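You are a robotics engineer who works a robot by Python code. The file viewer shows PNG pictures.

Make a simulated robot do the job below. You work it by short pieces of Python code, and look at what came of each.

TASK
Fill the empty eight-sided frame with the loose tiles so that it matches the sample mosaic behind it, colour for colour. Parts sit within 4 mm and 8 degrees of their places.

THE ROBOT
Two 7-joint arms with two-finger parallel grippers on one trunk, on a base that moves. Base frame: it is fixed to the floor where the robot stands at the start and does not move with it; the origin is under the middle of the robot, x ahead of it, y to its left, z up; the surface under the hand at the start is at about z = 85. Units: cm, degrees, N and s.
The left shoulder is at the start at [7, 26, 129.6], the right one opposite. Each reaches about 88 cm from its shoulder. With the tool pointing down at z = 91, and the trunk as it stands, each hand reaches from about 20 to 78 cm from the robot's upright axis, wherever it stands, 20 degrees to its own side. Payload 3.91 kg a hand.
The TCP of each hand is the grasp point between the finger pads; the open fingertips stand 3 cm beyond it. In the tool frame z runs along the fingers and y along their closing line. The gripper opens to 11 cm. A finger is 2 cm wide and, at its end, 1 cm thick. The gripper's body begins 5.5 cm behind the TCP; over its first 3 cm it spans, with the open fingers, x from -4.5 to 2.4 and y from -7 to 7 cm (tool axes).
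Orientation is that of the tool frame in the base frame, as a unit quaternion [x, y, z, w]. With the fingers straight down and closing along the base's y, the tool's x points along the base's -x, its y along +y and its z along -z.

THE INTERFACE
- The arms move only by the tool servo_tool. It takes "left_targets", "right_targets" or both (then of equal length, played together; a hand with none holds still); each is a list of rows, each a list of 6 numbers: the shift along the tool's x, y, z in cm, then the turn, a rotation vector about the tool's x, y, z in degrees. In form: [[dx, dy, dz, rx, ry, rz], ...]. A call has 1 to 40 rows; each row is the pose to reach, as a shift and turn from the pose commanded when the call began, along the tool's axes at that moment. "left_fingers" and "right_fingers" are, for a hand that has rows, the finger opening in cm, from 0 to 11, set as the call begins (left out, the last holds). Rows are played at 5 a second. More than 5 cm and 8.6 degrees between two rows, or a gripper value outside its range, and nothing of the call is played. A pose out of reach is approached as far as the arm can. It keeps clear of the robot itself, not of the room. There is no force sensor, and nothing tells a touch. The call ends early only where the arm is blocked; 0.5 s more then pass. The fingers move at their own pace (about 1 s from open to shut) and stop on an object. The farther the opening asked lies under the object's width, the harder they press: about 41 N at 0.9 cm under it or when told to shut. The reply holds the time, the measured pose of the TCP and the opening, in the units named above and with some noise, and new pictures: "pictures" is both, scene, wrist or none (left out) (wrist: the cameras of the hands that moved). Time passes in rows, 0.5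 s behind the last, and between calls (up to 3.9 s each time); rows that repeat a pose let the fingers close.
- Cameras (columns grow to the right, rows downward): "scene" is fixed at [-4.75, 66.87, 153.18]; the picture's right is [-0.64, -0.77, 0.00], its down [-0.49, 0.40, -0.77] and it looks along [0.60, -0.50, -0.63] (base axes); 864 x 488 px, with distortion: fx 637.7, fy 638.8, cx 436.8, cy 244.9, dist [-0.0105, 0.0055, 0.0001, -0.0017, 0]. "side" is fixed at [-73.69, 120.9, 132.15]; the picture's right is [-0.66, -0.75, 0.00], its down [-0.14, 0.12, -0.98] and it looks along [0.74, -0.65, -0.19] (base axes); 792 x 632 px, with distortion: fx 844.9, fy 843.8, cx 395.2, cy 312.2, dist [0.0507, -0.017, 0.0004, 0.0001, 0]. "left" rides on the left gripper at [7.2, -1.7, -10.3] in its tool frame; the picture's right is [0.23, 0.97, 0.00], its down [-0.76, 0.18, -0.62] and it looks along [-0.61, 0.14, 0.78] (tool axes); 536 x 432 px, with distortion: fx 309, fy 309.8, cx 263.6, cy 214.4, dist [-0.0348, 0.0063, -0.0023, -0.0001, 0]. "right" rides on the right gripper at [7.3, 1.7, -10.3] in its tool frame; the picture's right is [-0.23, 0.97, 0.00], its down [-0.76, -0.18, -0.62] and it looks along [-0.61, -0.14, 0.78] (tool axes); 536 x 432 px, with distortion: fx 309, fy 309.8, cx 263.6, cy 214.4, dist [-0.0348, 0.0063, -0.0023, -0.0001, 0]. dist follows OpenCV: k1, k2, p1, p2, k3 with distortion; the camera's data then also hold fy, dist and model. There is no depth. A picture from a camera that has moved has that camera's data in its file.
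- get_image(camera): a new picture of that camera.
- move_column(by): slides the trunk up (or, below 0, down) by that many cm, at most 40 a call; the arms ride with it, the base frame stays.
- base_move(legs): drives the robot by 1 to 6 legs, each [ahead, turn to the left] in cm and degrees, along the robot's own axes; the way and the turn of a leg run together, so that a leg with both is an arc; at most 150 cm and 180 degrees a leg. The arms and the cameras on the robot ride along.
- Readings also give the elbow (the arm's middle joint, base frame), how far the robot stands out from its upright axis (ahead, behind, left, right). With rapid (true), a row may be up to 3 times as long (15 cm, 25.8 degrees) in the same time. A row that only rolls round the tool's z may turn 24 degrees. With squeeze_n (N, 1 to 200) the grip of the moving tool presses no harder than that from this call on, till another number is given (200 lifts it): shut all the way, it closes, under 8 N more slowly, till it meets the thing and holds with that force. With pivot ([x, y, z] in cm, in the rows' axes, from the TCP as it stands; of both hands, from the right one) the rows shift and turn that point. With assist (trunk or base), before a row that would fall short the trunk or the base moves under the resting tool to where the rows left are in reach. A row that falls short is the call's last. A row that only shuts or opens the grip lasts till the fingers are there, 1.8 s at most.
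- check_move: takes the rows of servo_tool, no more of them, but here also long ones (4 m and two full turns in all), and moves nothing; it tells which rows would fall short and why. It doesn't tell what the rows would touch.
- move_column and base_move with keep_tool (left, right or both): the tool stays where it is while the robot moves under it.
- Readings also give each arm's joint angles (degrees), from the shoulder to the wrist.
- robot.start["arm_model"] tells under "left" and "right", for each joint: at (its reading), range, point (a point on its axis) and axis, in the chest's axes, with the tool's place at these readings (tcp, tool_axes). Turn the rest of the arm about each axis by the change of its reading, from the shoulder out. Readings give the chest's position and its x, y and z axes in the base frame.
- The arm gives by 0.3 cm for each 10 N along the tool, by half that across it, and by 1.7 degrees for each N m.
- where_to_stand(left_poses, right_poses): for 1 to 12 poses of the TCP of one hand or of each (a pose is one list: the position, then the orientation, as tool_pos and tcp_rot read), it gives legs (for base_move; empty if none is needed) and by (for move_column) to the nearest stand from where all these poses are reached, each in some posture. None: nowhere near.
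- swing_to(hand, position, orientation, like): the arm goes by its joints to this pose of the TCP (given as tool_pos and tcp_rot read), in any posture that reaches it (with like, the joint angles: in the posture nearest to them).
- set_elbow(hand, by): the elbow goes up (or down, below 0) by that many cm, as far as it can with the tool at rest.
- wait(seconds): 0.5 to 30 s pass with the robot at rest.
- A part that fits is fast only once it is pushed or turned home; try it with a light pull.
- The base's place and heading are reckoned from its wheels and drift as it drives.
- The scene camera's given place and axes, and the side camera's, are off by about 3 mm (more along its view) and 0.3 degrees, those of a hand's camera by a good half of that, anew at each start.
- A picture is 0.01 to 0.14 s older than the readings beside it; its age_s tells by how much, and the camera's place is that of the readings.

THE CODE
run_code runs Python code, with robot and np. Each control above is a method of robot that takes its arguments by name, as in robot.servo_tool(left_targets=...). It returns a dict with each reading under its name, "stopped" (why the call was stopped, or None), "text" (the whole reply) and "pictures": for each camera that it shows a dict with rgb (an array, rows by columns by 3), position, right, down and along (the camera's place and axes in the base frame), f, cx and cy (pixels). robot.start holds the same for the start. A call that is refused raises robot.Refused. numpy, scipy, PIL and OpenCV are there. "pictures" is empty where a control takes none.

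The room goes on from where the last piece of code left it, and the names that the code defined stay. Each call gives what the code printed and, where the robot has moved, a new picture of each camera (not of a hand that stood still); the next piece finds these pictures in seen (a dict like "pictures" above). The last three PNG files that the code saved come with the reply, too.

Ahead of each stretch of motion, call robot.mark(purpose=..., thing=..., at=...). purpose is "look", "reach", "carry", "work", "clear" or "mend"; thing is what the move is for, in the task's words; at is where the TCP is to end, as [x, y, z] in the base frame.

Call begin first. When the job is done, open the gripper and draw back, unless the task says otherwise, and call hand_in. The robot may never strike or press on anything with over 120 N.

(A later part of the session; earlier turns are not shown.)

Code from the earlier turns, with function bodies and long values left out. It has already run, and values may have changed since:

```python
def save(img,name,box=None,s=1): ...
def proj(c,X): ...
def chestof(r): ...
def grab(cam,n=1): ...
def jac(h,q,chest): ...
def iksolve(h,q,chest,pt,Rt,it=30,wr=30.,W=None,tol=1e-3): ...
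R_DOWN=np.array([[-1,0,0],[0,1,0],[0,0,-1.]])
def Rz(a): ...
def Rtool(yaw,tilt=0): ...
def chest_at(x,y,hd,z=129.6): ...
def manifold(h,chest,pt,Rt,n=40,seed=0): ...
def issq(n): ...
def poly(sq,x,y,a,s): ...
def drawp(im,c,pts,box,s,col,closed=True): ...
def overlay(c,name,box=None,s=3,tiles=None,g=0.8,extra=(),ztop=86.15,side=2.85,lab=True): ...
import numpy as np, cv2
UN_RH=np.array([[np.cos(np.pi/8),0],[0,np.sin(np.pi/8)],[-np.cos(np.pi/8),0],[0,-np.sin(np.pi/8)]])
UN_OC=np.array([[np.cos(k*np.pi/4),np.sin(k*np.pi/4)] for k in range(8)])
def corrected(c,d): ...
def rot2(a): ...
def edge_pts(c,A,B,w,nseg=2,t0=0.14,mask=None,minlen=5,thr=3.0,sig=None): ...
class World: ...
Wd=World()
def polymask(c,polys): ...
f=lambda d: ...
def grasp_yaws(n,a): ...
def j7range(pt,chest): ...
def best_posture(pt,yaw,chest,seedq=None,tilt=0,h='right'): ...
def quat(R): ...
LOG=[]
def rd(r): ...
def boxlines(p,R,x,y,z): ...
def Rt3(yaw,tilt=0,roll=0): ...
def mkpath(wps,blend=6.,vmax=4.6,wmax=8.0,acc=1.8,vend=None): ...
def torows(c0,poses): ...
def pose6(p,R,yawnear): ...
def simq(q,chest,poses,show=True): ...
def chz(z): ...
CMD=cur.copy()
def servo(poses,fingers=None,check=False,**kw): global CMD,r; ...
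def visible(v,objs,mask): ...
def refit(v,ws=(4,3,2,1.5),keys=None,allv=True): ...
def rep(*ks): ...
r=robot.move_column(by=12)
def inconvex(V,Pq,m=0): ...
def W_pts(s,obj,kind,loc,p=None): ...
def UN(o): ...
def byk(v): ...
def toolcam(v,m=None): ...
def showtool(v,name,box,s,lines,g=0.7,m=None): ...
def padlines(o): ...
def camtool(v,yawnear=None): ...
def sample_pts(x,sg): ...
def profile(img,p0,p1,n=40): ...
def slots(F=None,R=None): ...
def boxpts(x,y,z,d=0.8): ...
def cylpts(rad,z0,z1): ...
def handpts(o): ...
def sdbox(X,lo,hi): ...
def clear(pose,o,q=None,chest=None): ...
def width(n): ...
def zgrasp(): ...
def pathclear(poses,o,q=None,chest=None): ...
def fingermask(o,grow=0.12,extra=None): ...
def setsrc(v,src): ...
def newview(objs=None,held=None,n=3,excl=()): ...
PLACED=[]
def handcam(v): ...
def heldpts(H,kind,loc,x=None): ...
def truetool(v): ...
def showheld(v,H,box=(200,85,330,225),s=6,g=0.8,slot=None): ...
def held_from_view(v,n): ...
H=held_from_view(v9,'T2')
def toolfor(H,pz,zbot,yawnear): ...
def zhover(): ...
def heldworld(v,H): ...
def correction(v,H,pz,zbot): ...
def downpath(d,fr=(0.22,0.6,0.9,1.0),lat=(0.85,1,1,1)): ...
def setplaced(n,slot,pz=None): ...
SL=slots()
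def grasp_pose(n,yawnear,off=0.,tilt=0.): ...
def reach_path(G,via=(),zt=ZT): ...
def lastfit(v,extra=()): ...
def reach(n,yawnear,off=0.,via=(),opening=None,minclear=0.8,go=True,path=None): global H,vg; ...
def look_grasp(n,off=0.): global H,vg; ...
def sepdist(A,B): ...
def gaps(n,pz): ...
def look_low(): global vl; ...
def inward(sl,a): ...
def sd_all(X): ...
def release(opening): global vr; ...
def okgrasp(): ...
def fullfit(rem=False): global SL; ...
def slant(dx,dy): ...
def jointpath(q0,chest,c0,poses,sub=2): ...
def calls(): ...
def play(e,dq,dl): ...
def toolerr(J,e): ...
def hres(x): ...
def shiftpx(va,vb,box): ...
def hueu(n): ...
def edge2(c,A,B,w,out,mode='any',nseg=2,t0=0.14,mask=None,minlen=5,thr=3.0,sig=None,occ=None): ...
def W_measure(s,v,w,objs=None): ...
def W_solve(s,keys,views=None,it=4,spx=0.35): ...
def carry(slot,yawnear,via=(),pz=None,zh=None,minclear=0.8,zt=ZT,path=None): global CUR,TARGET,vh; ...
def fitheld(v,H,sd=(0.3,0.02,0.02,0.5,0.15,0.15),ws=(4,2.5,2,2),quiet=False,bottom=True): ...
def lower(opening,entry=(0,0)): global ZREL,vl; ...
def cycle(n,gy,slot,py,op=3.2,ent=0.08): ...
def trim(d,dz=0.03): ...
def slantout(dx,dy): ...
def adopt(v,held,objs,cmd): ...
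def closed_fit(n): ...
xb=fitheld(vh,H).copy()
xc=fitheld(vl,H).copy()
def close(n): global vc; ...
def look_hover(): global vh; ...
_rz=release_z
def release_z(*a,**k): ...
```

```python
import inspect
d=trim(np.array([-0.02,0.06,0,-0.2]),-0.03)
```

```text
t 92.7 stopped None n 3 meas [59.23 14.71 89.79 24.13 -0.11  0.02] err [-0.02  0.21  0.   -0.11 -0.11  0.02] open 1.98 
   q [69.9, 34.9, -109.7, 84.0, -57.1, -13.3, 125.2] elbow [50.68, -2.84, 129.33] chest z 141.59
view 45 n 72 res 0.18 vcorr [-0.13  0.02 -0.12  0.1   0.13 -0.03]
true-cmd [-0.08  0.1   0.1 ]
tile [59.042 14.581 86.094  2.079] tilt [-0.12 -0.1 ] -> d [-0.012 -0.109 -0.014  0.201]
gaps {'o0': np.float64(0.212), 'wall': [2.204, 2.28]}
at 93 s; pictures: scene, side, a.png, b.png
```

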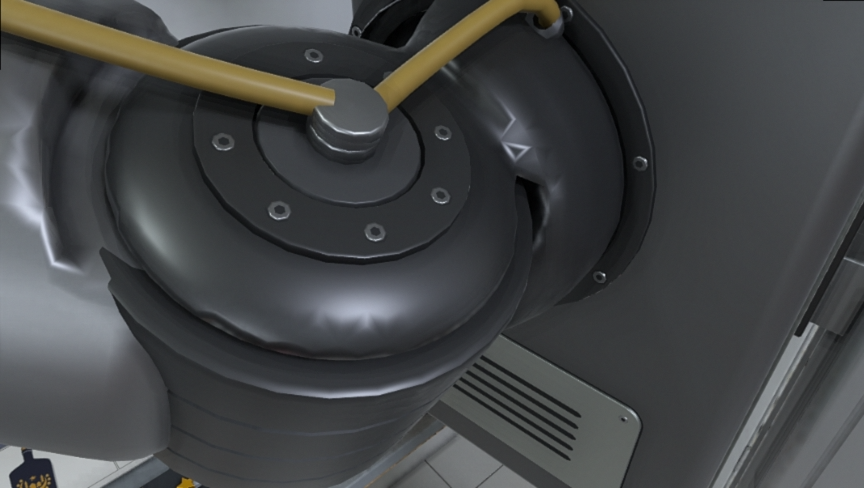

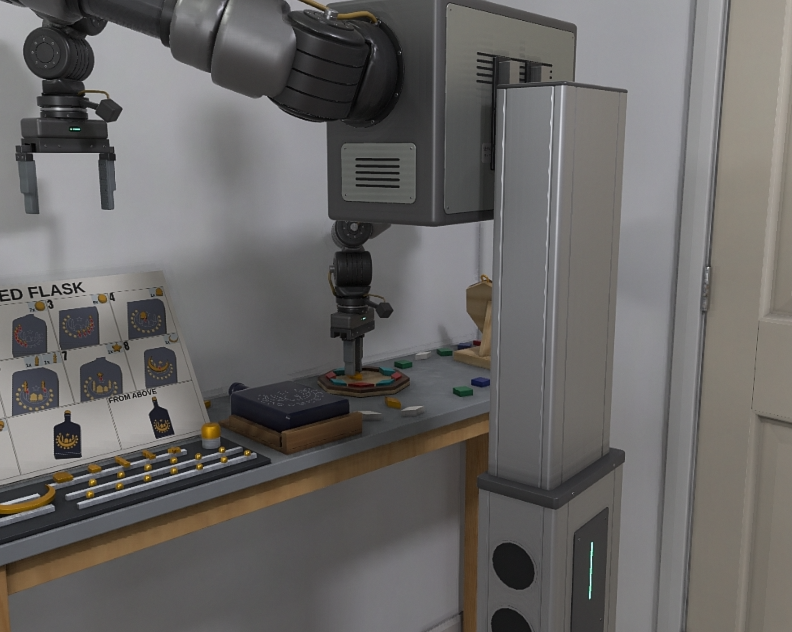

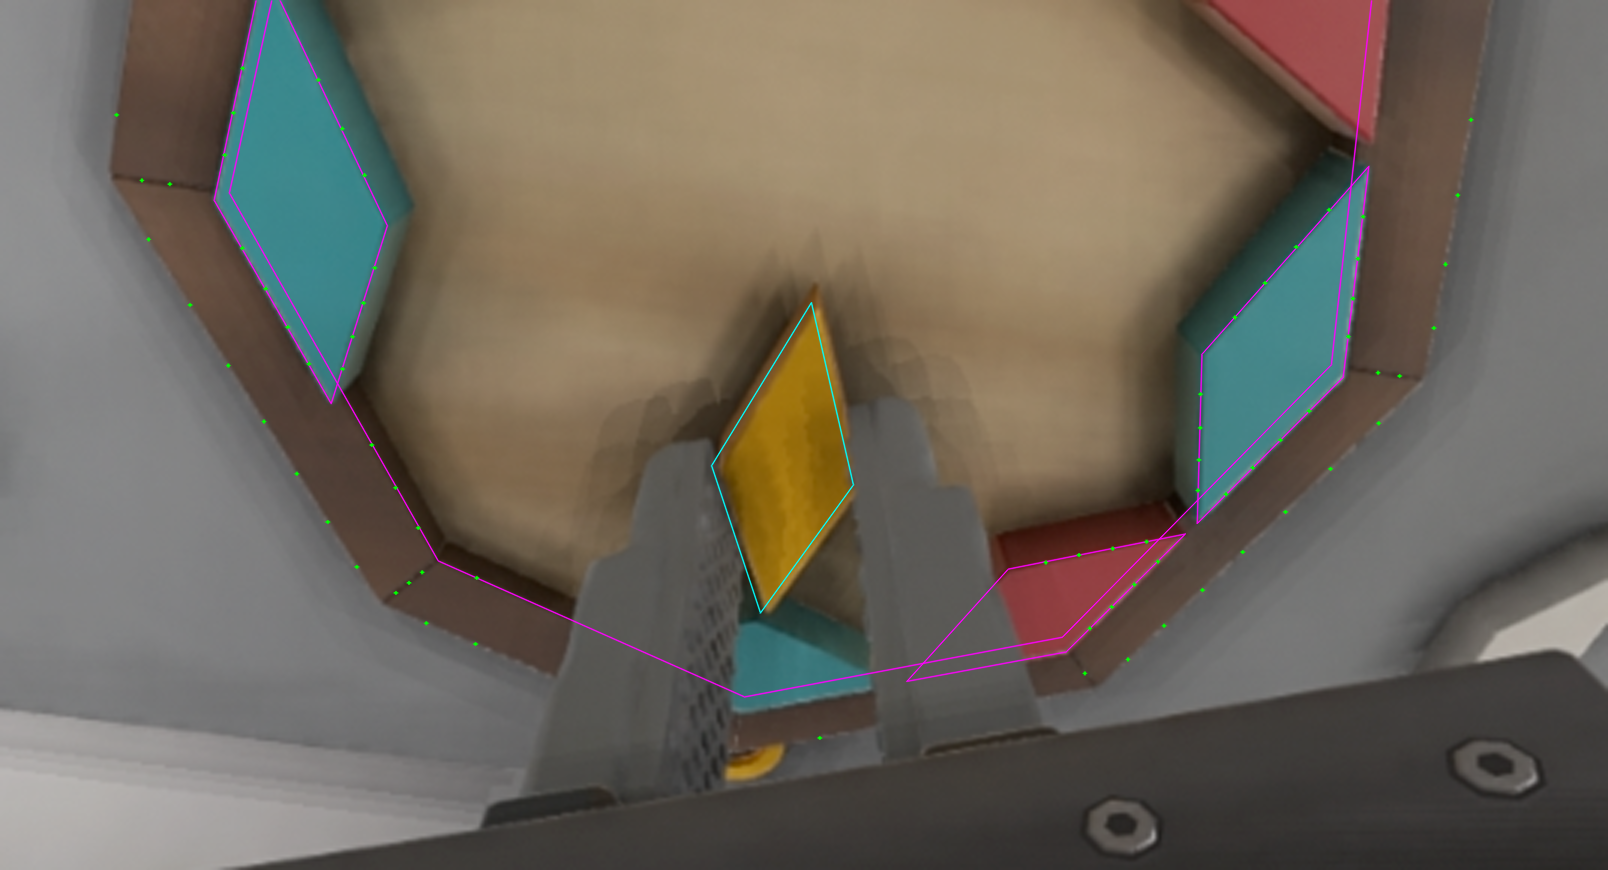

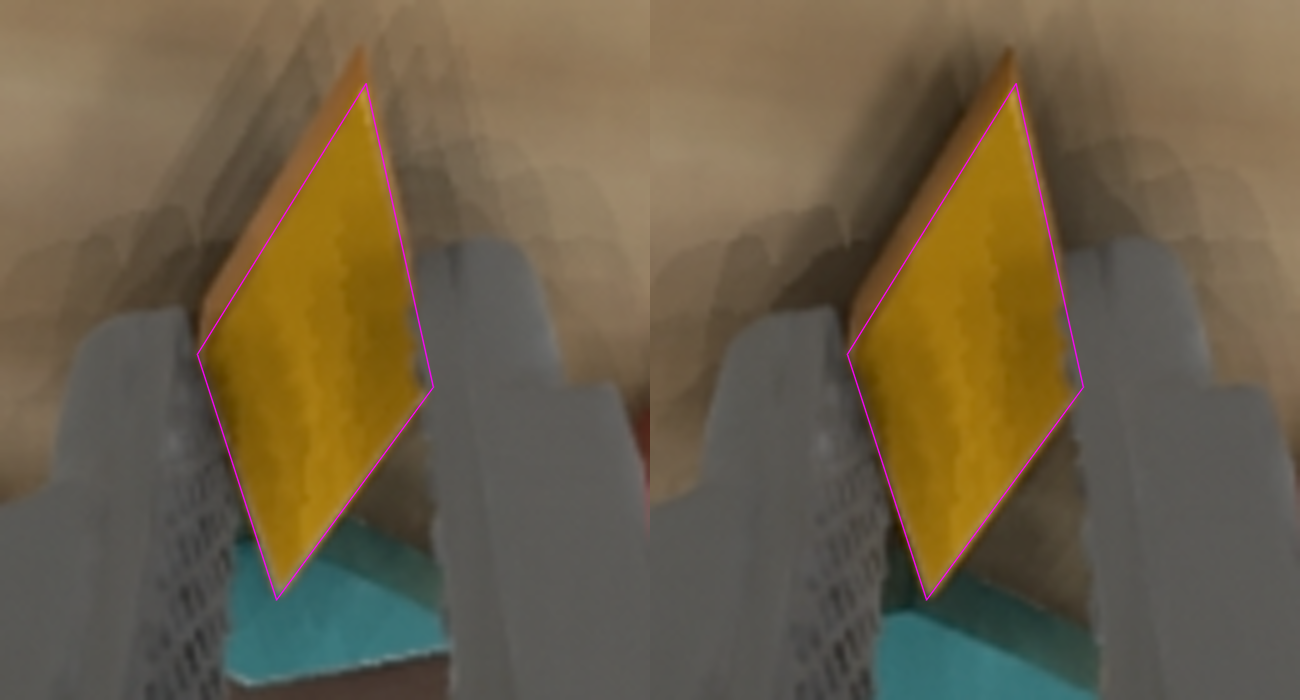

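```python
d=look_low(); print(vl['rd']['t'])
g=robot.get_image(camera='right'); print({k:v for k,v in g.items() if k not in('pictures','text')})
```

```text
view 46 n 72 res 0.17 vcorr [-0.13  0.02 -0.12  0.09  0.13 -0.03]
true-cmd [-0.08  0.1   0.1 ]
tile [59.042 14.581 86.094  2.078] tilt [-0.13 -0.1 ] -> d [-0.012 -0.109 -0.014  0.202]
gaps {'o0': np.float64(0.212), 'wall': [2.204, 2.28]}
92.7
{'stopped': None, 'taken': ''}
at 93 s; pictures: a.png, b.png
```

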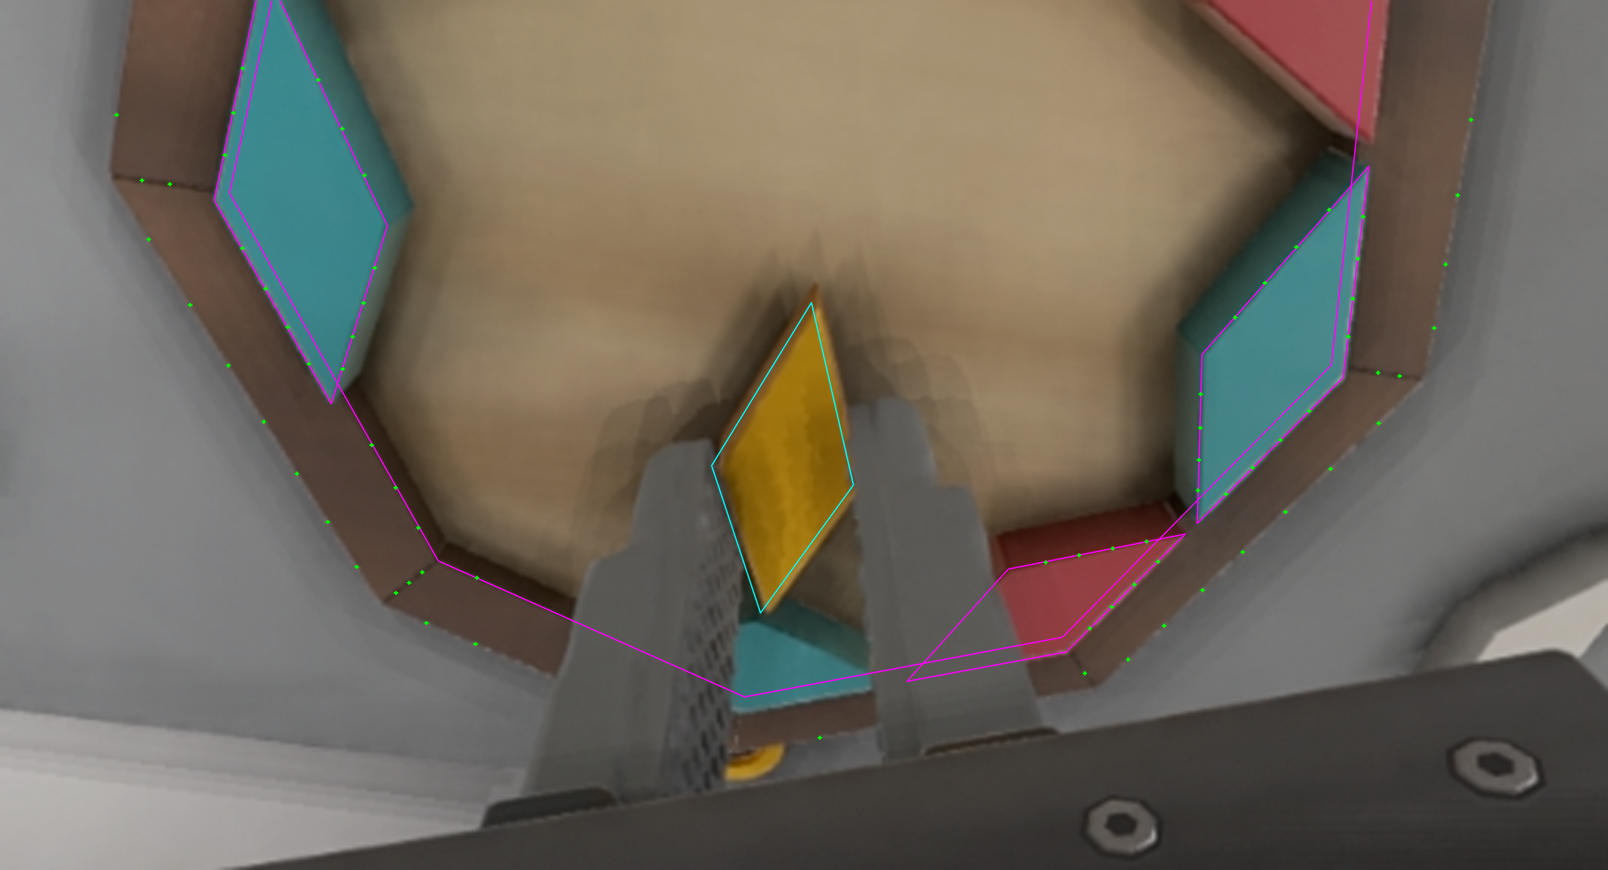

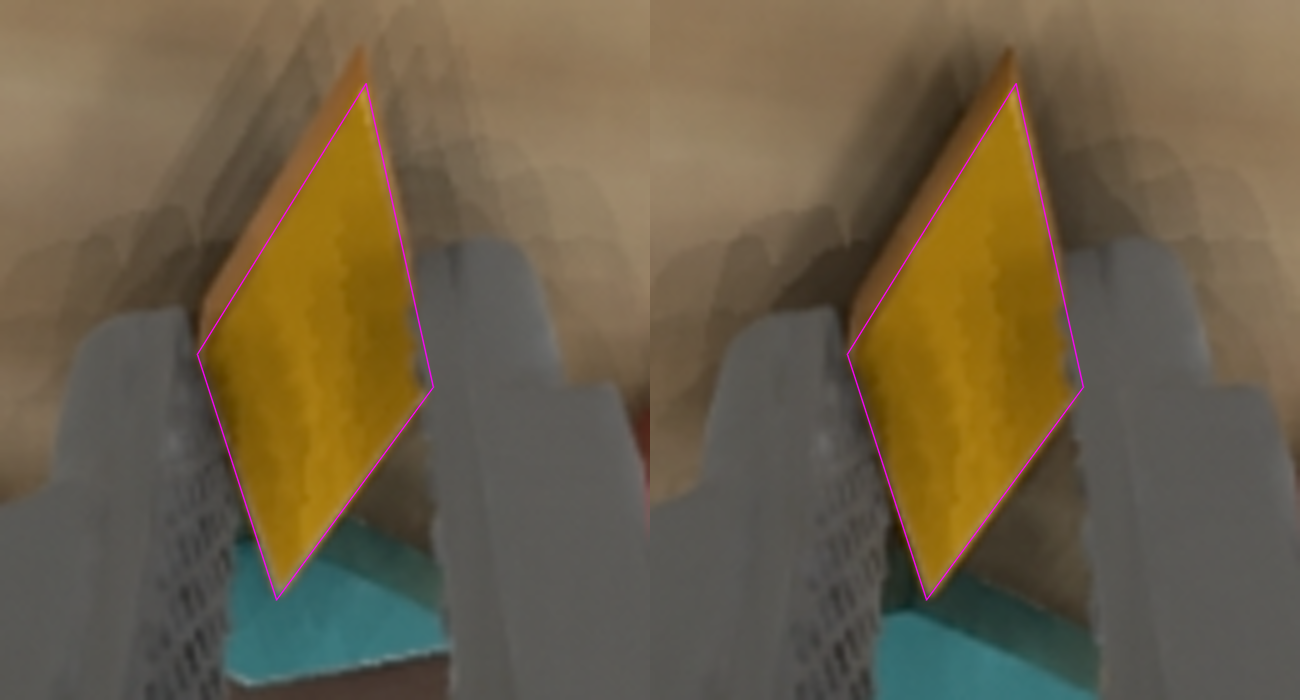

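```python
for v in Wd.views[-30:]:
    if 'cmd' in v:
        pt,RH=truetool(v); print(v['id'],v['rd']['t'],v['cmd'][:4].round(2),'true-cmd',np.array2string(pt-v['cmd'][:3],precision=3),'read-cmd',np.array2string(np.array(v['rd']['right_tool_pos'])-v['cmd'][:3],precision=2) if 'right_tool_pos' in v['rd'] else list(v['rd'].keys()),v['rd']['right_opening'],v['rd']['right_joint angles'], v['rd']['chest position'][2])
```

```text
17 41.8 [54.99 -9.65 88.85  2.21] true-cmd [-0.026 -0.013 -0.011] read-cmd [-0.03 -0.   -0.  ] 3.15 [65.0, 62.3, -111.8, 83.3, -44.9, -6.6, 119.3] 141.69
18 45.4 [56.04 21.   91.11 24.61] true-cmd [0.052 0.087 0.032] read-cmd [0.06 0.06 0.11] 1.97 [70.8, 28.7, -109.8, 90.0, -60.5, -16.9, 136.3] 141.66
19 46.7 [55.96 20.96 89.67 24.31] true-cmd [-0.057  0.063  0.114] read-cmd [-0.07 -0.04  0.13] 1.96 [69.3, 28.2, -110.0, 88.2, -59.3, -17.6, 135.5] 141.7
20 47.1 [56.08 20.99 89.61 24.31] true-cmd [-0.155  0.035  0.164] read-cmd [-0.16 -0.06  0.17] 1.96 [69.2, 28.1, -110.0, 87.9, -59.2, -17.4, 135.3] 141.7
21 47.7 [56.08 20.99 89.61 24.31] true-cmd [-0.096  0.12   0.14 ] read-cmd [-0.06  0.2   0.14] 3.14 [69.2, 28.0, -110.0, 87.8, -59.3, -17.3, 135.2] 141.7
22 49.8 [53.34 27.66 88.89 20.33] true-cmd [0.036 0.035 0.07 ] read-cmd [-0.01 -0.03  0.17] 3.14 [67.9, 18.9, -109.8, 85.8, -61.6, -19.0, 146.9] 141.66
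23 53.6 [63.07 14.6  91.26 70.27] true-cmd [-0.055 -0.03   0.024] read-cmd [-0.15 -0.06  0.02] 1.96 [76.8, 31.0, -119.7, 77.9, -52.2, -4.0, 79.8] 141.68
24 54.7 [63.09 14.72 89.79 70.62] true-cmd [-0.091  0.111  0.048] read-cmd [-0.02  0.07  0.13] 1.96 [75.1, 29.7, -119.8, 75.1, -51.0, -3.6, 78.3] 141.65
25 55.4 [63.14 14.56 89.85 70.42] true-cmd [-0.099  0.132 -0.02 ] read-cmd [-0.1   0.18 -0.01] 1.96 [75.1, 30.0, -119.8, 75.2, -50.9, -3.8, 78.2] 141.65
26 56.2 [63.14 14.56 89.85 70.42] true-cmd [-0.084  0.128 -0.036] read-cmd [-0.1   0.18 -0.02] 3.15 [75.0, 29.9, -119.8, 75.1, -50.9, -3.7, 78.2] 141.65
27 58.9 [43.2   8.38 88.9  72.35] true-cmd [ 0.013  0.043 -0.007] read-cmd [0.06 0.04 0.03] 3.15 [68.4, 47.5, -124.9, 114.0, -45.9, -32.6, 87.1] 141.54
28 62.5 [ 60.93  19.21  91.22 114.5 ] true-cmd [0.075 0.079 0.077] read-cmd [0.11 0.09 0.07] 1.95 [78.1, 25.5, -123.3, 81.1, -50.5, -5.3, 43.6] 142.09
29 63.6 [ 60.93  19.2   89.72 114.53] true-cmd [-0.082  0.114  0.05 ] read-cmd [-0.11  0.16  0.1 ] 1.95 [76.2, 24.6, -123.4, 78.5, -49.5, -5.1, 42.4] 142.09
30 64.5 [ 60.93  19.2   89.72 114.53] true-cmd [ 0.017  0.126 -0.012] read-cmd [ 0.06  0.11 -0.04] 3.16 [76.2, 24.6, -123.5, 78.4, -49.4, -5.1, 42.2] 142.08
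31 67.3 [ 37.74  12.41  88.9  113.94] true-cmd [ 0.077  0.019 -0.028] read-cmd [-0.02  0.05  0.07] 3.16 [63.9, 40.9, -123.9, 120.3, -51.2, -41.5, 58.1] 141.72
32 70.7 [ 51.8    9.21  91.19 114.62] true-cmd [-0.018  0.04   0.018] read-cmd [0.   0.09 0.  ] 1.97 [74.5, 44.9, -121.1, 103.4, -50.5, -19.8, 41.0] 141.7
33 71.7 [ 51.81   9.21  89.69 114.63] true-cmd [0.032 0.072 0.107] read-cmd [0.03 0.09 0.07] 1.97 [72.7, 44.1, -121.1, 101.1, -48.9, -19.8, 39.5] 141.71
34 72.4 [ 51.72   9.25  89.69 114.62] true-cmd [0.011 0.013 0.12 ] read-cmd [ 0.11 -0.01  0.05] 1.97 [72.7, 44.2, -121.1, 101.4, -49.0, -20.1, 39.6] 141.7
35 73.0 [ 51.72   9.25  89.69 114.62] true-cmd [ 0.017 -0.004  0.112] read-cmd [ 0.12 -0.03  0.02] 3.16 [72.7, 44.2, -121.1, 101.3, -48.9, -20.0, 39.6] 141.7
36 76.7 [45.99 -9.15 88.92 31.15] true-cmd [ 0.083  0.098 -0.005] read-cmd [ 0.13  0.02 -0.03] 3.16 [64.1, 70.0, -118.1, 100.6, -38.8, -17.0, 95.0] 141.73
37 80.9 [51.47 18.98 91.22 69.41] true-cmd [-0.04   0.088 -0.009] read-cmd [ 0.04  0.14 -0.05] 1.96 [71.6, 32.0, -114.9, 100.8, -58.1, -21.7, 97.9] 141.82
38 82.0 [51.46 18.96 89.72 69.38] true-cmd [-0.07   0.07   0.123] read-cmd [0.04 0.08 0.12] 1.96 [70.0, 31.5, -115.1, 98.7, -56.6, -22.2, 96.1] 141.83
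39 82.8 [51.46 18.96 89.72 69.38] true-cmd [-0.068  0.085 -0.014] read-cmd [-0.09  0.13  0.06] 3.17 [69.9, 31.4, -115.1, 98.5, -56.5, -22.2, 96.0] 141.82
40 86.4 [54.13 -2.61 88.92 -7.03] true-cmd [ 0.107  0.071 -0.067] read-cmd [0.16 0.04 0.04] 3.17 [63.8, 57.7, -108.3, 90.4, -49.3, -14.0, 137.8] 141.76
41 90.2 [59.28 14.43 91.16 24.68] true-cmd [-0.039  0.017  0.031] read-cmd [0.1  0.02 0.02] 1.98 [71.5, 35.7, -109.8, 86.1, -58.2, -13.0, 125.9] 141.6
42 91.3 [59.27 14.42 89.67 24.64] true-cmd [-0.132  0.006  0.208] read-cmd [0.06 0.04 0.17] 1.98 [70.0, 35.0, -110.0, 84.1, -56.9, -13.3, 124.7] 141.6
43 87.2 [54.13 -2.61 88.92 -7.03] true-cmd [0.173 0.05  0.037] read-cmd [ 0.2  -0.03  0.11] 1.98 [63.8, 57.7, -108.2, 90.4, -49.4, -14.0, 138.3] 141.76
44 92.1 [59.27 14.44 89.82 24.44] true-cmd [-0.088 -0.005  0.117] read-cmd [0.1  0.04 0.07] 1.98 [70.1, 35.1, -109.9, 84.1, -57.0, -13.2, 124.7] 141.59
45 92.7 [59.25 14.5  89.79 24.24] true-cmd [-0.078  0.099  0.102] read-cmd [-0.02  0.21  0.  ] 1.98 [69.9, 34.9, -109.7, 84.0, -57.1, -13.3, 125.2] 141.59
46 92.7 [59.25 14.5  89.79 24.24] true-cmd [-0.078  0.099  0.103] read-cmd [-0.02  0.21  0.  ] 1.98 [69.9, 34.9, -109.7, 84.0, -57.1, -13.3, 125.2] 141.59
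at 93 s; pictures: none, as the robot has not moved
```

```python
d=trim(np.array([-0.0,-0.08,0,0.1]),0.01)
```

```text
t 93.4 stopped None n 3 meas [59.29 14.66 89.87 24.13 -0.11  0.02] err [ 0.04  0.24  0.07 -0.21 -0.11  0.02] open 1.98 
   q [69.9, 35.0, -109.7, 84.1, -57.0, -13.4, 125.2] elbow [50.97, -2.94, 129.25] chest z 141.59
view 47 n 73 res 0.22 vcorr [-0.14 -0.11 -0.11  0.13  0.14  0.01]
true-cmd [-0.12  0.1   0.07]
tile [59.001 14.504 86.074  2.045] tilt [-0.09 -0.11] -> d [ 0.029 -0.032  0.006  0.235]
gaps {'o0': np.float64(0.224), 'wall': [2.275, 2.292]}
at 93 s; pictures: scene, side, a.png, b.png
```

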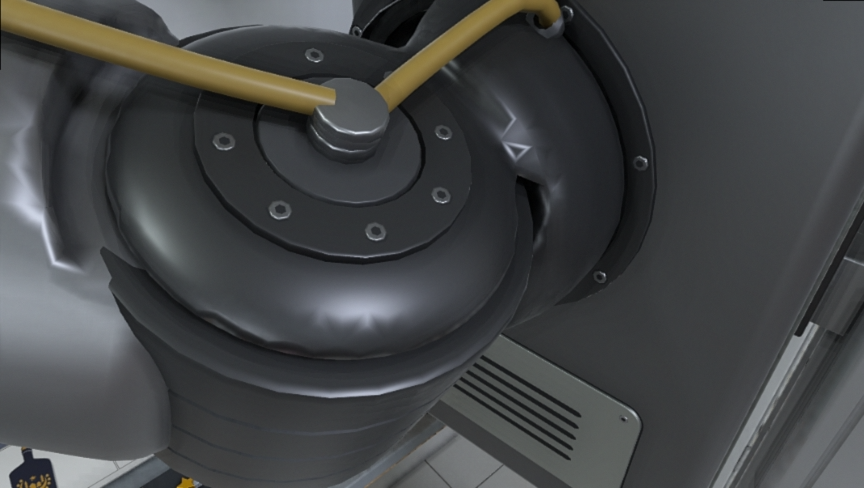

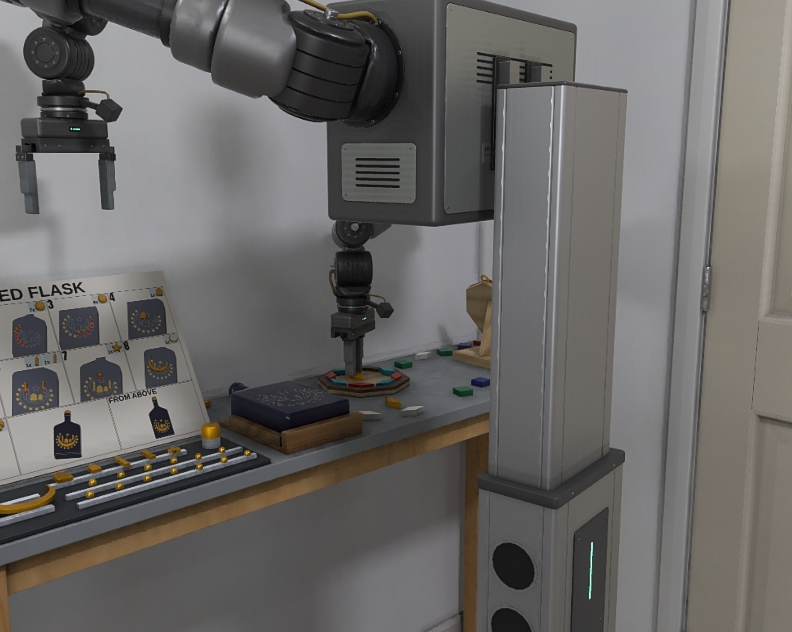

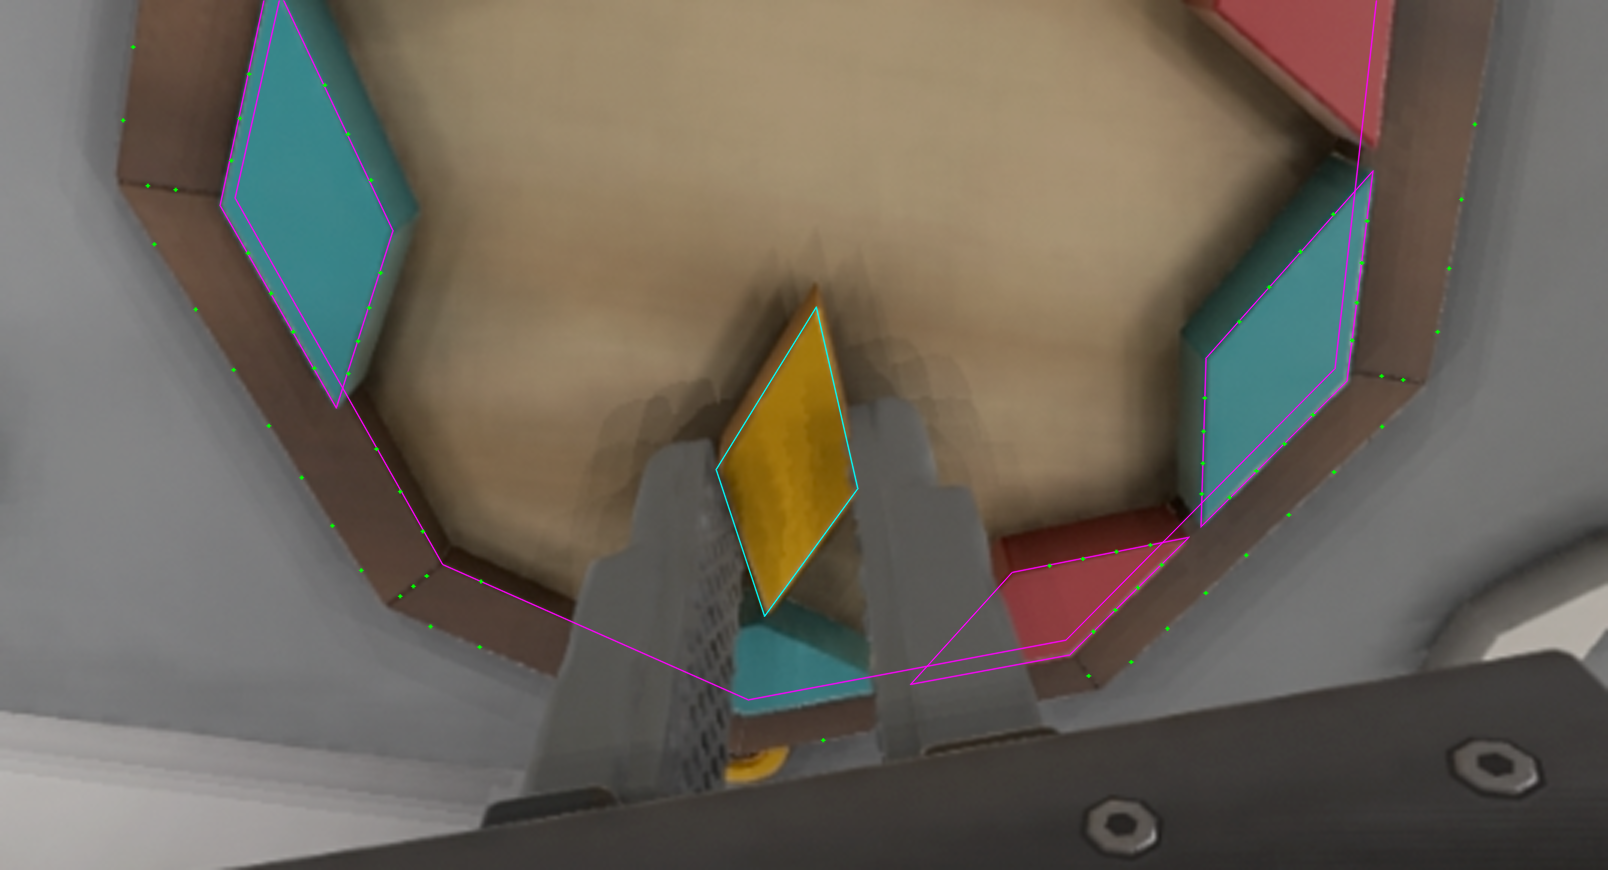

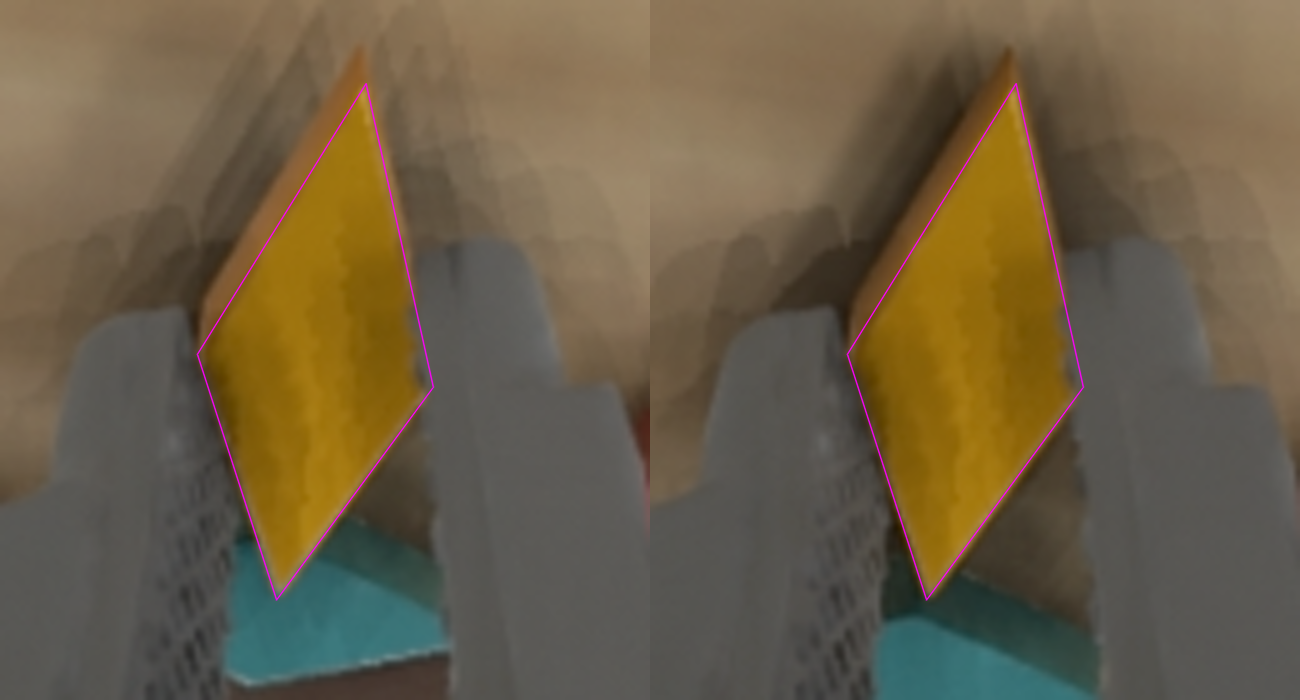

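```python
release(3.2)
for gy in (17,152):
    p=reach('Y2',gy,go=False)
    print(robot.check_move(right_targets=torows(CMD,p))['text'][:400])
```

```text
t 94.2 stopped None n 1 meas [59.31 14.66 89.85 24.13 -0.11  0.02] err [ 0.06  0.24  0.05 -0.21 -0.11  0.02] open 3.14 
   q [69.9, 35.0, -109.7, 84.0, -57.0, -13.3, 125.2] elbow [50.97, -2.94, 129.25] chest z 141.59
view 48 n 87 res 0.15 vcorr [-0.13 -0.11 -0.11  0.11  0.12  0.03]
placed Y3f s0 moved at release [-0.244 -0.11  -0.015] off slot [-0.274 -0.078 -0.251] {'wall': [2.483, 2.543]}
rows 11 clear 5.0 arm_backwall @0 margins [97. 55. 35. 25. 15. 78.  5.] ikerr 0.00 qend [  61.   32. -112.  113.  -63.  -37.  161.]
every row is in reach
rows 22 clear 5.0 arm_backwall @0 margins [94. 50. 20. 23. 23. 81. 45.] ikerr 0.00 qend [  70.   27. -127.  114.  -52.  -34.   30.]
every row is in reach
at 94 s; pictures: scene, right, side, c.png
```

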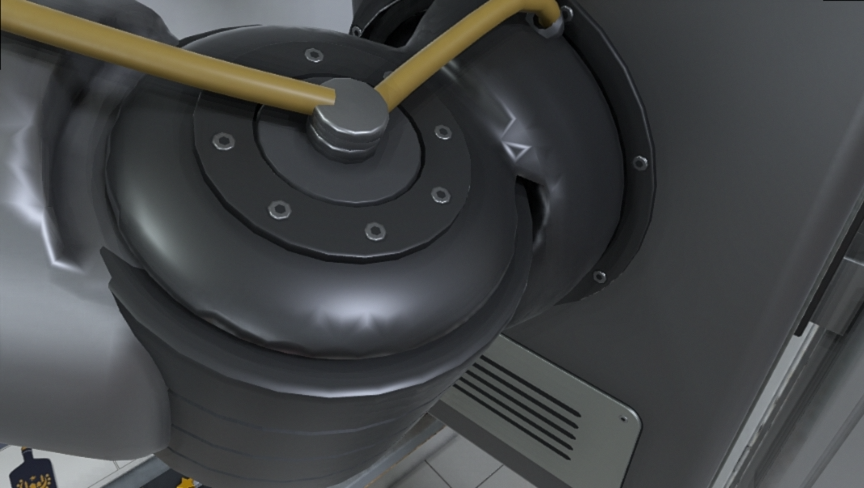

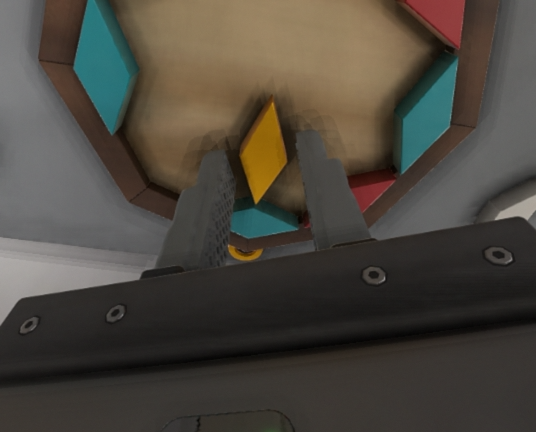

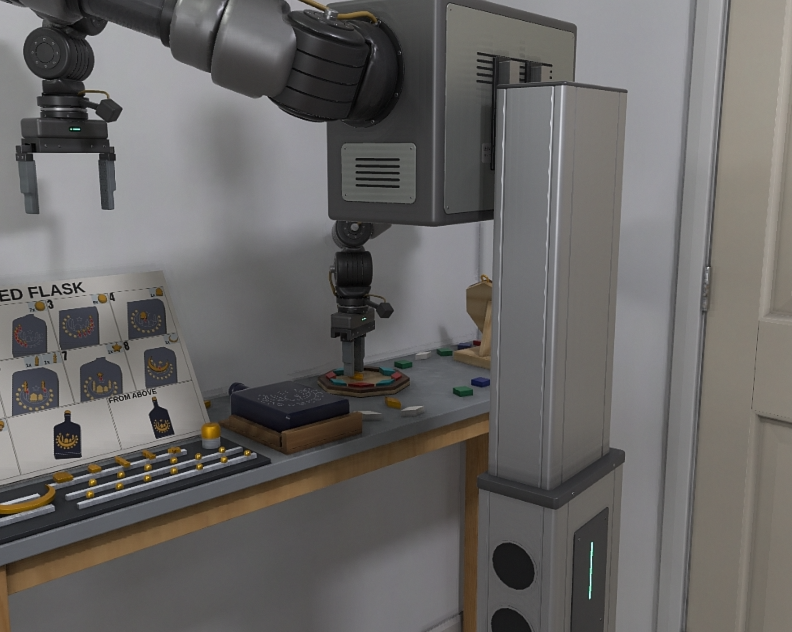

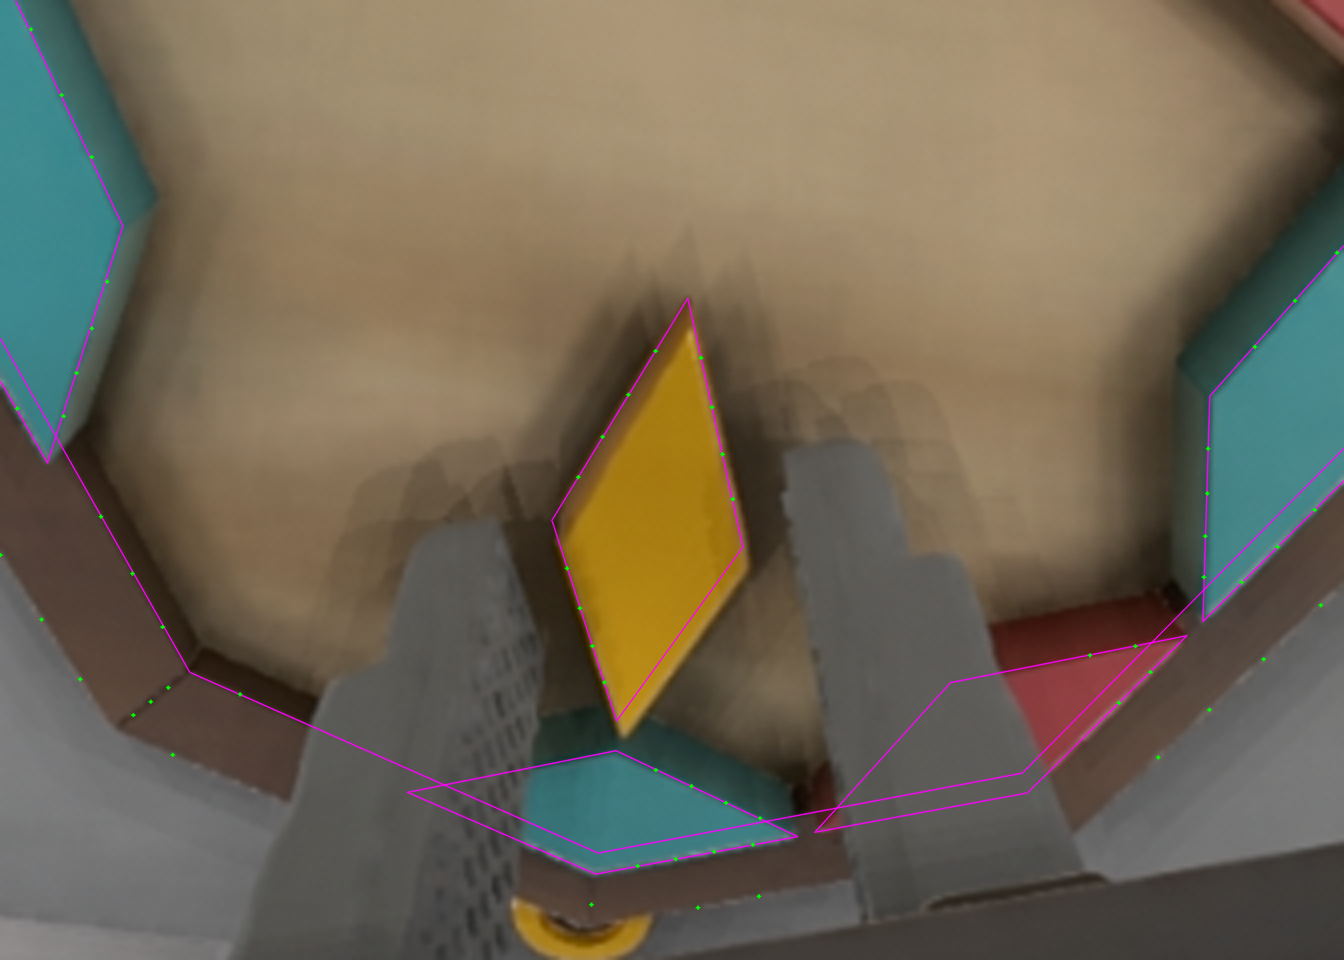

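```python
import cv2
from scipy.ndimage import map_coordinates
Wd.set('Y3f',np.array([59.0,14.5,2.05]),[0.15,0.15,3])
c=Wd.cam(vr); Pt=Wd.pts('Y3f','t',UN_RH)
for i in range(4):
    j=(i+1)%4; a,b=proj(c,Pt[[i,j]]); d=(b-a)/np.linalg.norm(b-a); n=np.array([d[1],-d[0]])
    if n@(a-proj(c,Pt).mean(0))<0: n=-n
    ss=np.arange(-5,8); ts=np.linspace(.3,.7,12)
    P=a+ts[:,None,None]*(b-a)+ss[None,:,None]*n
    pr=np.stack([map_coordinates(vr['rgb'][...,k].astype(float),[P[...,1],P[...,0]],order=1).mean(0) for k in range(3)])
    print(i,a.round(),b.round()); print(ss); print(pr.round().astype(int))
```

```text
0 [255. 204.] [286. 161.]
[-5 -4 -3 -2 -1  0  1  2  3  4  5  6  7]
[[164 163 163 163 162 146  96  60  56  58  59  59  60]
 [114 114 114 115 117 108  70  44  45  49  50  50  50]
 [ 11  11  11  14  27  39  26  20  29  34  36  36  36]]
1 [286. 161.] [273. 101.]
[-5 -4 -3 -2 -1  0  1  2  3  4  5  6  7]
[[147 147 148 148 142 123  90  53  39  38  39  40  42]
 [101 101 101 102  98  85  62  35  28  30  31  32  33]
 [  8   8  10  16  27  35  31  17  16  19  21  22  22]]
2 [273. 101.] [239. 155.]
[-5 -4 -3 -2 -1  0  1  2  3  4  5  6  7]
[[149 149 149 147 136 118 105  96  86  72  49  37  37]
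 [102 102 102 101  91  76  66  61  55  47  32  25  28]
 [  8   9  10  14  18  19  24  26  26  23  14  13  17]]
3 [239. 155.] [255. 204.]
[-5 -4 -3 -2 -1  0  1  2  3  4  5  6  7]
[[157 152 146 141 129  91  45  29  28  29  30  31  31]
 [109 105 101  98  92  64  29  20  22  23  23  24  24]
 [ 11  10   9  15  23  17   3   6  12  14  15  15  15]]
at 94 s; pictures: none, as the robot has not moved
```

```python
def W_measure(s,v,w,objs=None):
    if 'f32' not in v: v['f32']=v['rgb'].astype(np.float32)
    c=s.cam(v); res=[]; C=c['position']
    prs={o:s.pts(o,'t',UN(o)) for o in v.get('present',[o for o in v['objs'] if 'f' in o])}
    def mkocc(me,m):
        def occ(X):
            for o,Pt in prs.items():
                if o==me: continue
                zt=Pt[0,2]
                if X[0,2]>zt-0.05: continue
                for f in(0,0.33,0.66,1):
                    Q=X+(C-X)*((zt-X[:,2:3])*f/(C[2]-X[:,2:3]))
                    if inconvex(Pt[:,:2],Q[:,:2],m).any(): return True
            return False
        return occ
    def wid(Pa,Pb,i,j):
        ua=proj(c,np.array([Pa[i],Pa[j],(Pb[i]+Pb[j])/2])); d=ua[1]-ua[0]; d=d/(np.linalg.norm(d)+1e-9); q=ua[2]-ua[0]; return abs(d[0]*q[1]-d[1]*q[0])
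    for o in (objs or v['objs']):
        if o.startswith('F'):
            U=UN_OC; Pi={k:s.pts(o,k,U) for k in('it','ib','ot','ob')}; oc=mkocc(None,0.3) if prs else None; oc2=mkocc(None,0.12) if prs else None
            for i in range(8):
                j=(i+1)%8; e=Pi['it'][j]-Pi['it'][i]; nrm=np.array([e[1],-e[0],0]);nrm/=np.linalg.norm(nrm); ks=[]
                wi=wid(Pi['it'],Pi['ib'],i,j); wo=wid(Pi['ot'],Pi['ob'],i,j)
                if nrm@(C-Pi['it'][i])>0: ks.append(('it','rg+',max(w,2)))
                elif wi>2.2: ks+=[('it','lum+',max(w,2.5))]+([('ib','lum-',min(w,1.5))] if s.useib else [])
                if nrm@(C-Pi['ot'][i])<0: ks.append(('ot','rb-',max(w,2)))
                elif wo>7: ks+=[('ot','lum-',min(w,1.5))]
                for k,md,ww in ks:
                    for t,uv,nn,m in edge2(c,Pi[k][i],Pi[k][j],ww,nrm,md,7,0.05,v['mask'],occ=oc):
                        res.append((o,k,U[i]+t*(U[j]-U[i]),uv,nn,m))
                r0,r1=s.p['fr']; A,B=s.pts(o,'mi',np.array([U[i]*r0,U[i]*r1])); e=B-A
                for t,uv,nn,m in edge2(c,A,B,max(w,2),np.array([e[1],-e[0],0]),'ridge',3,0.15,v['mask'],minlen=9,occ=oc2):
                    res.append((o,'mi',U[i]*(r0+t*(r1-r0)),uv,nn,m))
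        else:
            U=UN(o); Pt=s.pts(o,'t',U);Pb=s.pts(o,'b',U)
            for i in range(4):
                j=(i+1)%4; e=Pt[j]-Pt[i]; nrm=np.array([e[1],-e[0],0]); nrm/=np.linalg.norm(nrm)
                front=nrm@(C-Pt[i])>0; wd=wid(Pt,Pb,i,j)
                if 'f' in o:
                    if front and o[0] in 'YW': ks=[('t',1.5,'hue'+o[0])] if (w<=2 and (wd>3.5 or wd<1)) else []
                    else: ks=[('t',max(w,2),'hue'+o[0])]
                elif not front: ks=[('t',w,'any')]
                else: ks=[('t',min(w,wd*.45),'any'),('b',min(w,wd*.45),'any')] if wd>3.2 else ([('b',w,'any')] if (wd<1.2 or w>2) else [])
                for k,ww,md in ks:
                    Pp=Pt if k=='t' else Pb
                    for t,uv,nn,m in edge2(c,Pp[i],Pp[j],ww,nrm,md,4,0.12,v['mask']):
                        res.append((o,k,U[i]+t*(U[j]-U[i]),uv,nn,m))
    G={}
    for o,k,loc,uv,nn,m in res: G.setdefault((o,k),[]).append(np.r_[loc,uv,nn,m])
    s.meas[v['id']]={k:np.array(a) for k,a in G.items()}
    return len(res)
type(Wd).measure=W_measure
nf='Y3f'; refit(vr,ws=(3,2,1.5),keys=['v_%d'%vr['id'],nf],allv=False)
print(np.array2string(Wd.p[nf]-SL['s0'][1],precision=3),gaps(nf,Wd.p[nf])); Wd.show(vr,'c.png',(100,20,436,260),4)
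```

```text
view 48 n 87 res 0.16 vcorr [-0.14 -0.12 -0.11  0.1   0.14  0.04]
[0.    0.035 0.184] {'o0': np.float64(0.204), 'wall': [2.239, 2.273]}
at 94 s; pictures: c.png
```

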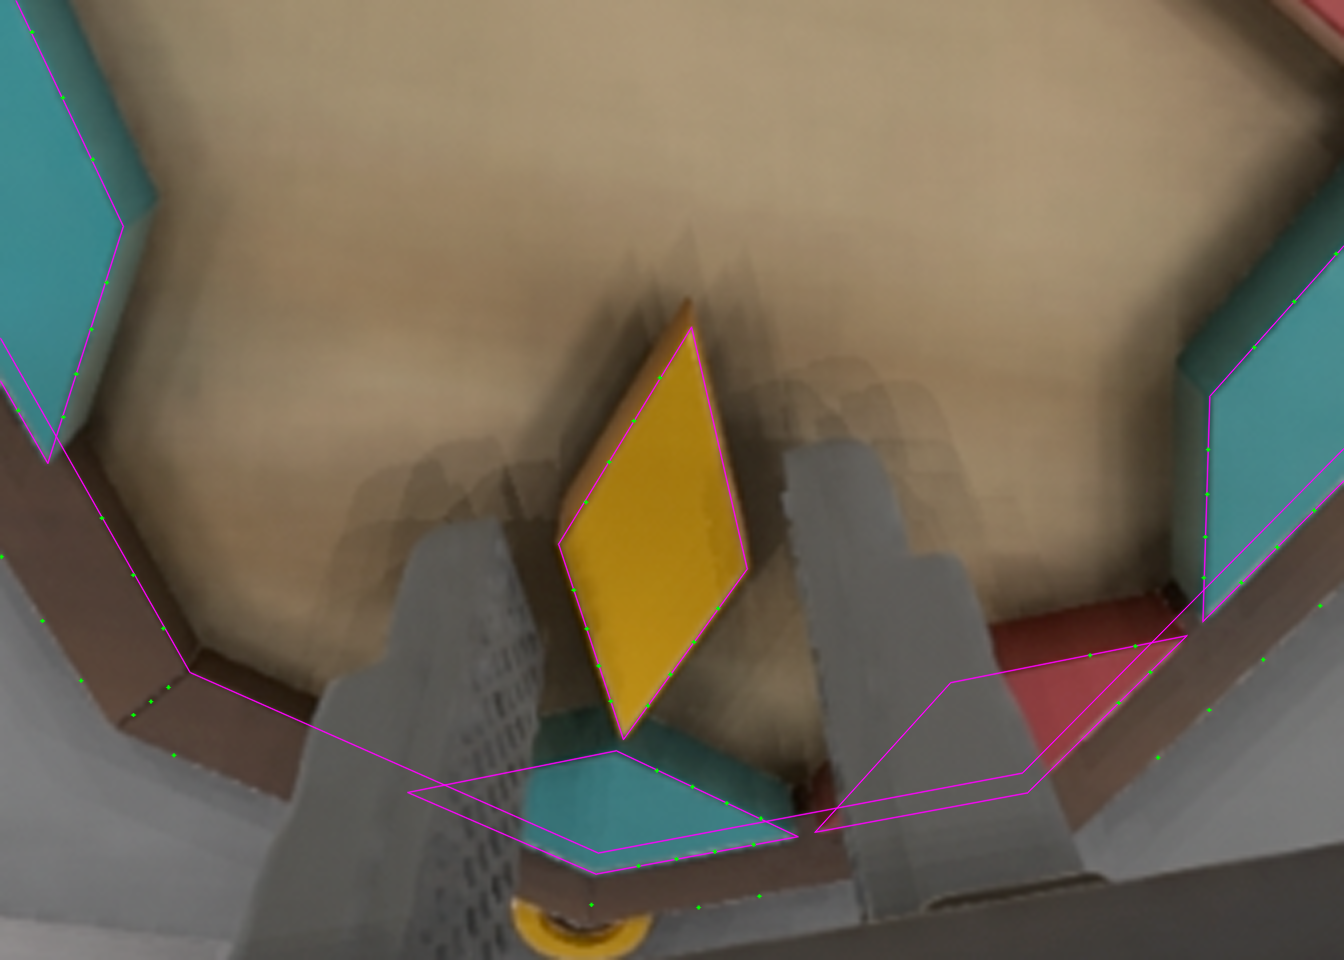

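```python
d=cycle('Y2',17,'s4',25)
```

```text
rows 11 clear 5.0 arm_backwall @0 margins [97. 55. 35. 25. 15. 78.  5.] ikerr 0.00 qend [  61.   32. -112.  113.  -63.  -37.  161.]
t 96.7 stopped None n 11 meas [41.42 19.47 88.95 17.02  0.15  0.21] err [0.14 0.03 0.03 0.11 0.15 0.21] open 3.14 
   q [61.4, 31.6, -111.9, 112.5, -63.8, -36.2, 161.4] elbow [49.09, -1.45, 124.42] chest z 141.6
view 49 n 49 res 0.1 vcorr [ 0.01 -0.02 -0.04  0.05  0.11  0.1 ]
true-cmd [0.09 0.06 0.05]
tile in hand before closing [-0.099  0.032 -2.676] angle -22.60 tilt [ 0.07 -0.16]
depth 0.32 OK
t 97.5 stopped None n 1 meas [41.3  19.36 88.92 17.02  0.15  0.21] err [ 0.02 -0.08  0.    0.11  0.15  0.21] open 1.97 
   q [61.8, 31.5, -112.9, 112.5, -62.8, -36.1, 161.2] elbow [48.89, -1.29, 124.95] chest z 141.79
settle while closing [-0.051 -0.052 -0.02 ] n 30 ['W2', 'W3', 'F']
mu [ -0.034   0.012  -2.656 -22.5     0.     -0.158]
held [ -0.017   0.036  -2.659 -22.248  -0.003  -0.162] n 23 rms 0.30
rows 11 clear 9.7 arm_backwall @9 margins [98. 55. 34. 26. 17. 79.  5.] ikerr 0.00 qend [  70.   39. -110.   98.  -59.  -20.  133.]
t 100.1 stopped None n 11 meas [53.54 14.2  91.28 24.49 -0.34  0.07] err [-0.03  0.07  0.03  0.06 -0.34  0.07] open 1.97 
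   q [69.7, 39.5, -110.3, 99.1, -58.9, -20.7, 133.6] elbow [49.56, -5.76, 129.82] chest z 141.55
view 51 n 134 res 0.3 vcorr [-0.04 -0.13 -0.04  0.03  0.05  0.14]
held [ -0.027   0.045  -2.661 -22.063  -0.016  -0.149] n 25 rms 0.58
in-hand change [-0.01   0.009 -0.002  0.184]
true-cmd [-0.15  0.01 -0.03]
tile [53.401 14.187 87.439  2.262] tilt [-0.4  -0.21] -> d [ 0.046  0.062 -1.409  0.018]
drop 0.05
tile [53.401 14.187 87.439  2.262] tilt [-0.4  -0.21] -> d [ 0.046  0.062 -1.359  0.018]
ff [ 0.01 -0.   -1.42 -0.09] vs seen [ 0.05  0.06 -1.36  0.02]
t 101.4 stopped None n 5 meas [53.63 14.14 89.91 24.49 -0.34  0.07] err [ 0.06  0.01  0.08  0.15 -0.34  0.07] open 1.97 
   q [68.2, 38.8, -110.4, 96.8, -57.3, -20.9, 131.8] elbow [49.68, -5.37, 129.14] chest z 141.55
view 52 n 116 res 0.27 vcorr [-0.02 -0.11 -0.06  0.04  0.07  0.15]
true-cmd [-0.06 -0.02  0.06]
tile [53.495 14.152 86.096  2.236] tilt [-0.43 -0.25] -> d [-0.047  0.097 -0.016  0.044]
gaps {'o4': np.float64(0.229), 's0': np.float64(0.201), 'wall': [2.261, 2.335]}
at 101 s; pictures: scene, right, side, a.png, b.png
```

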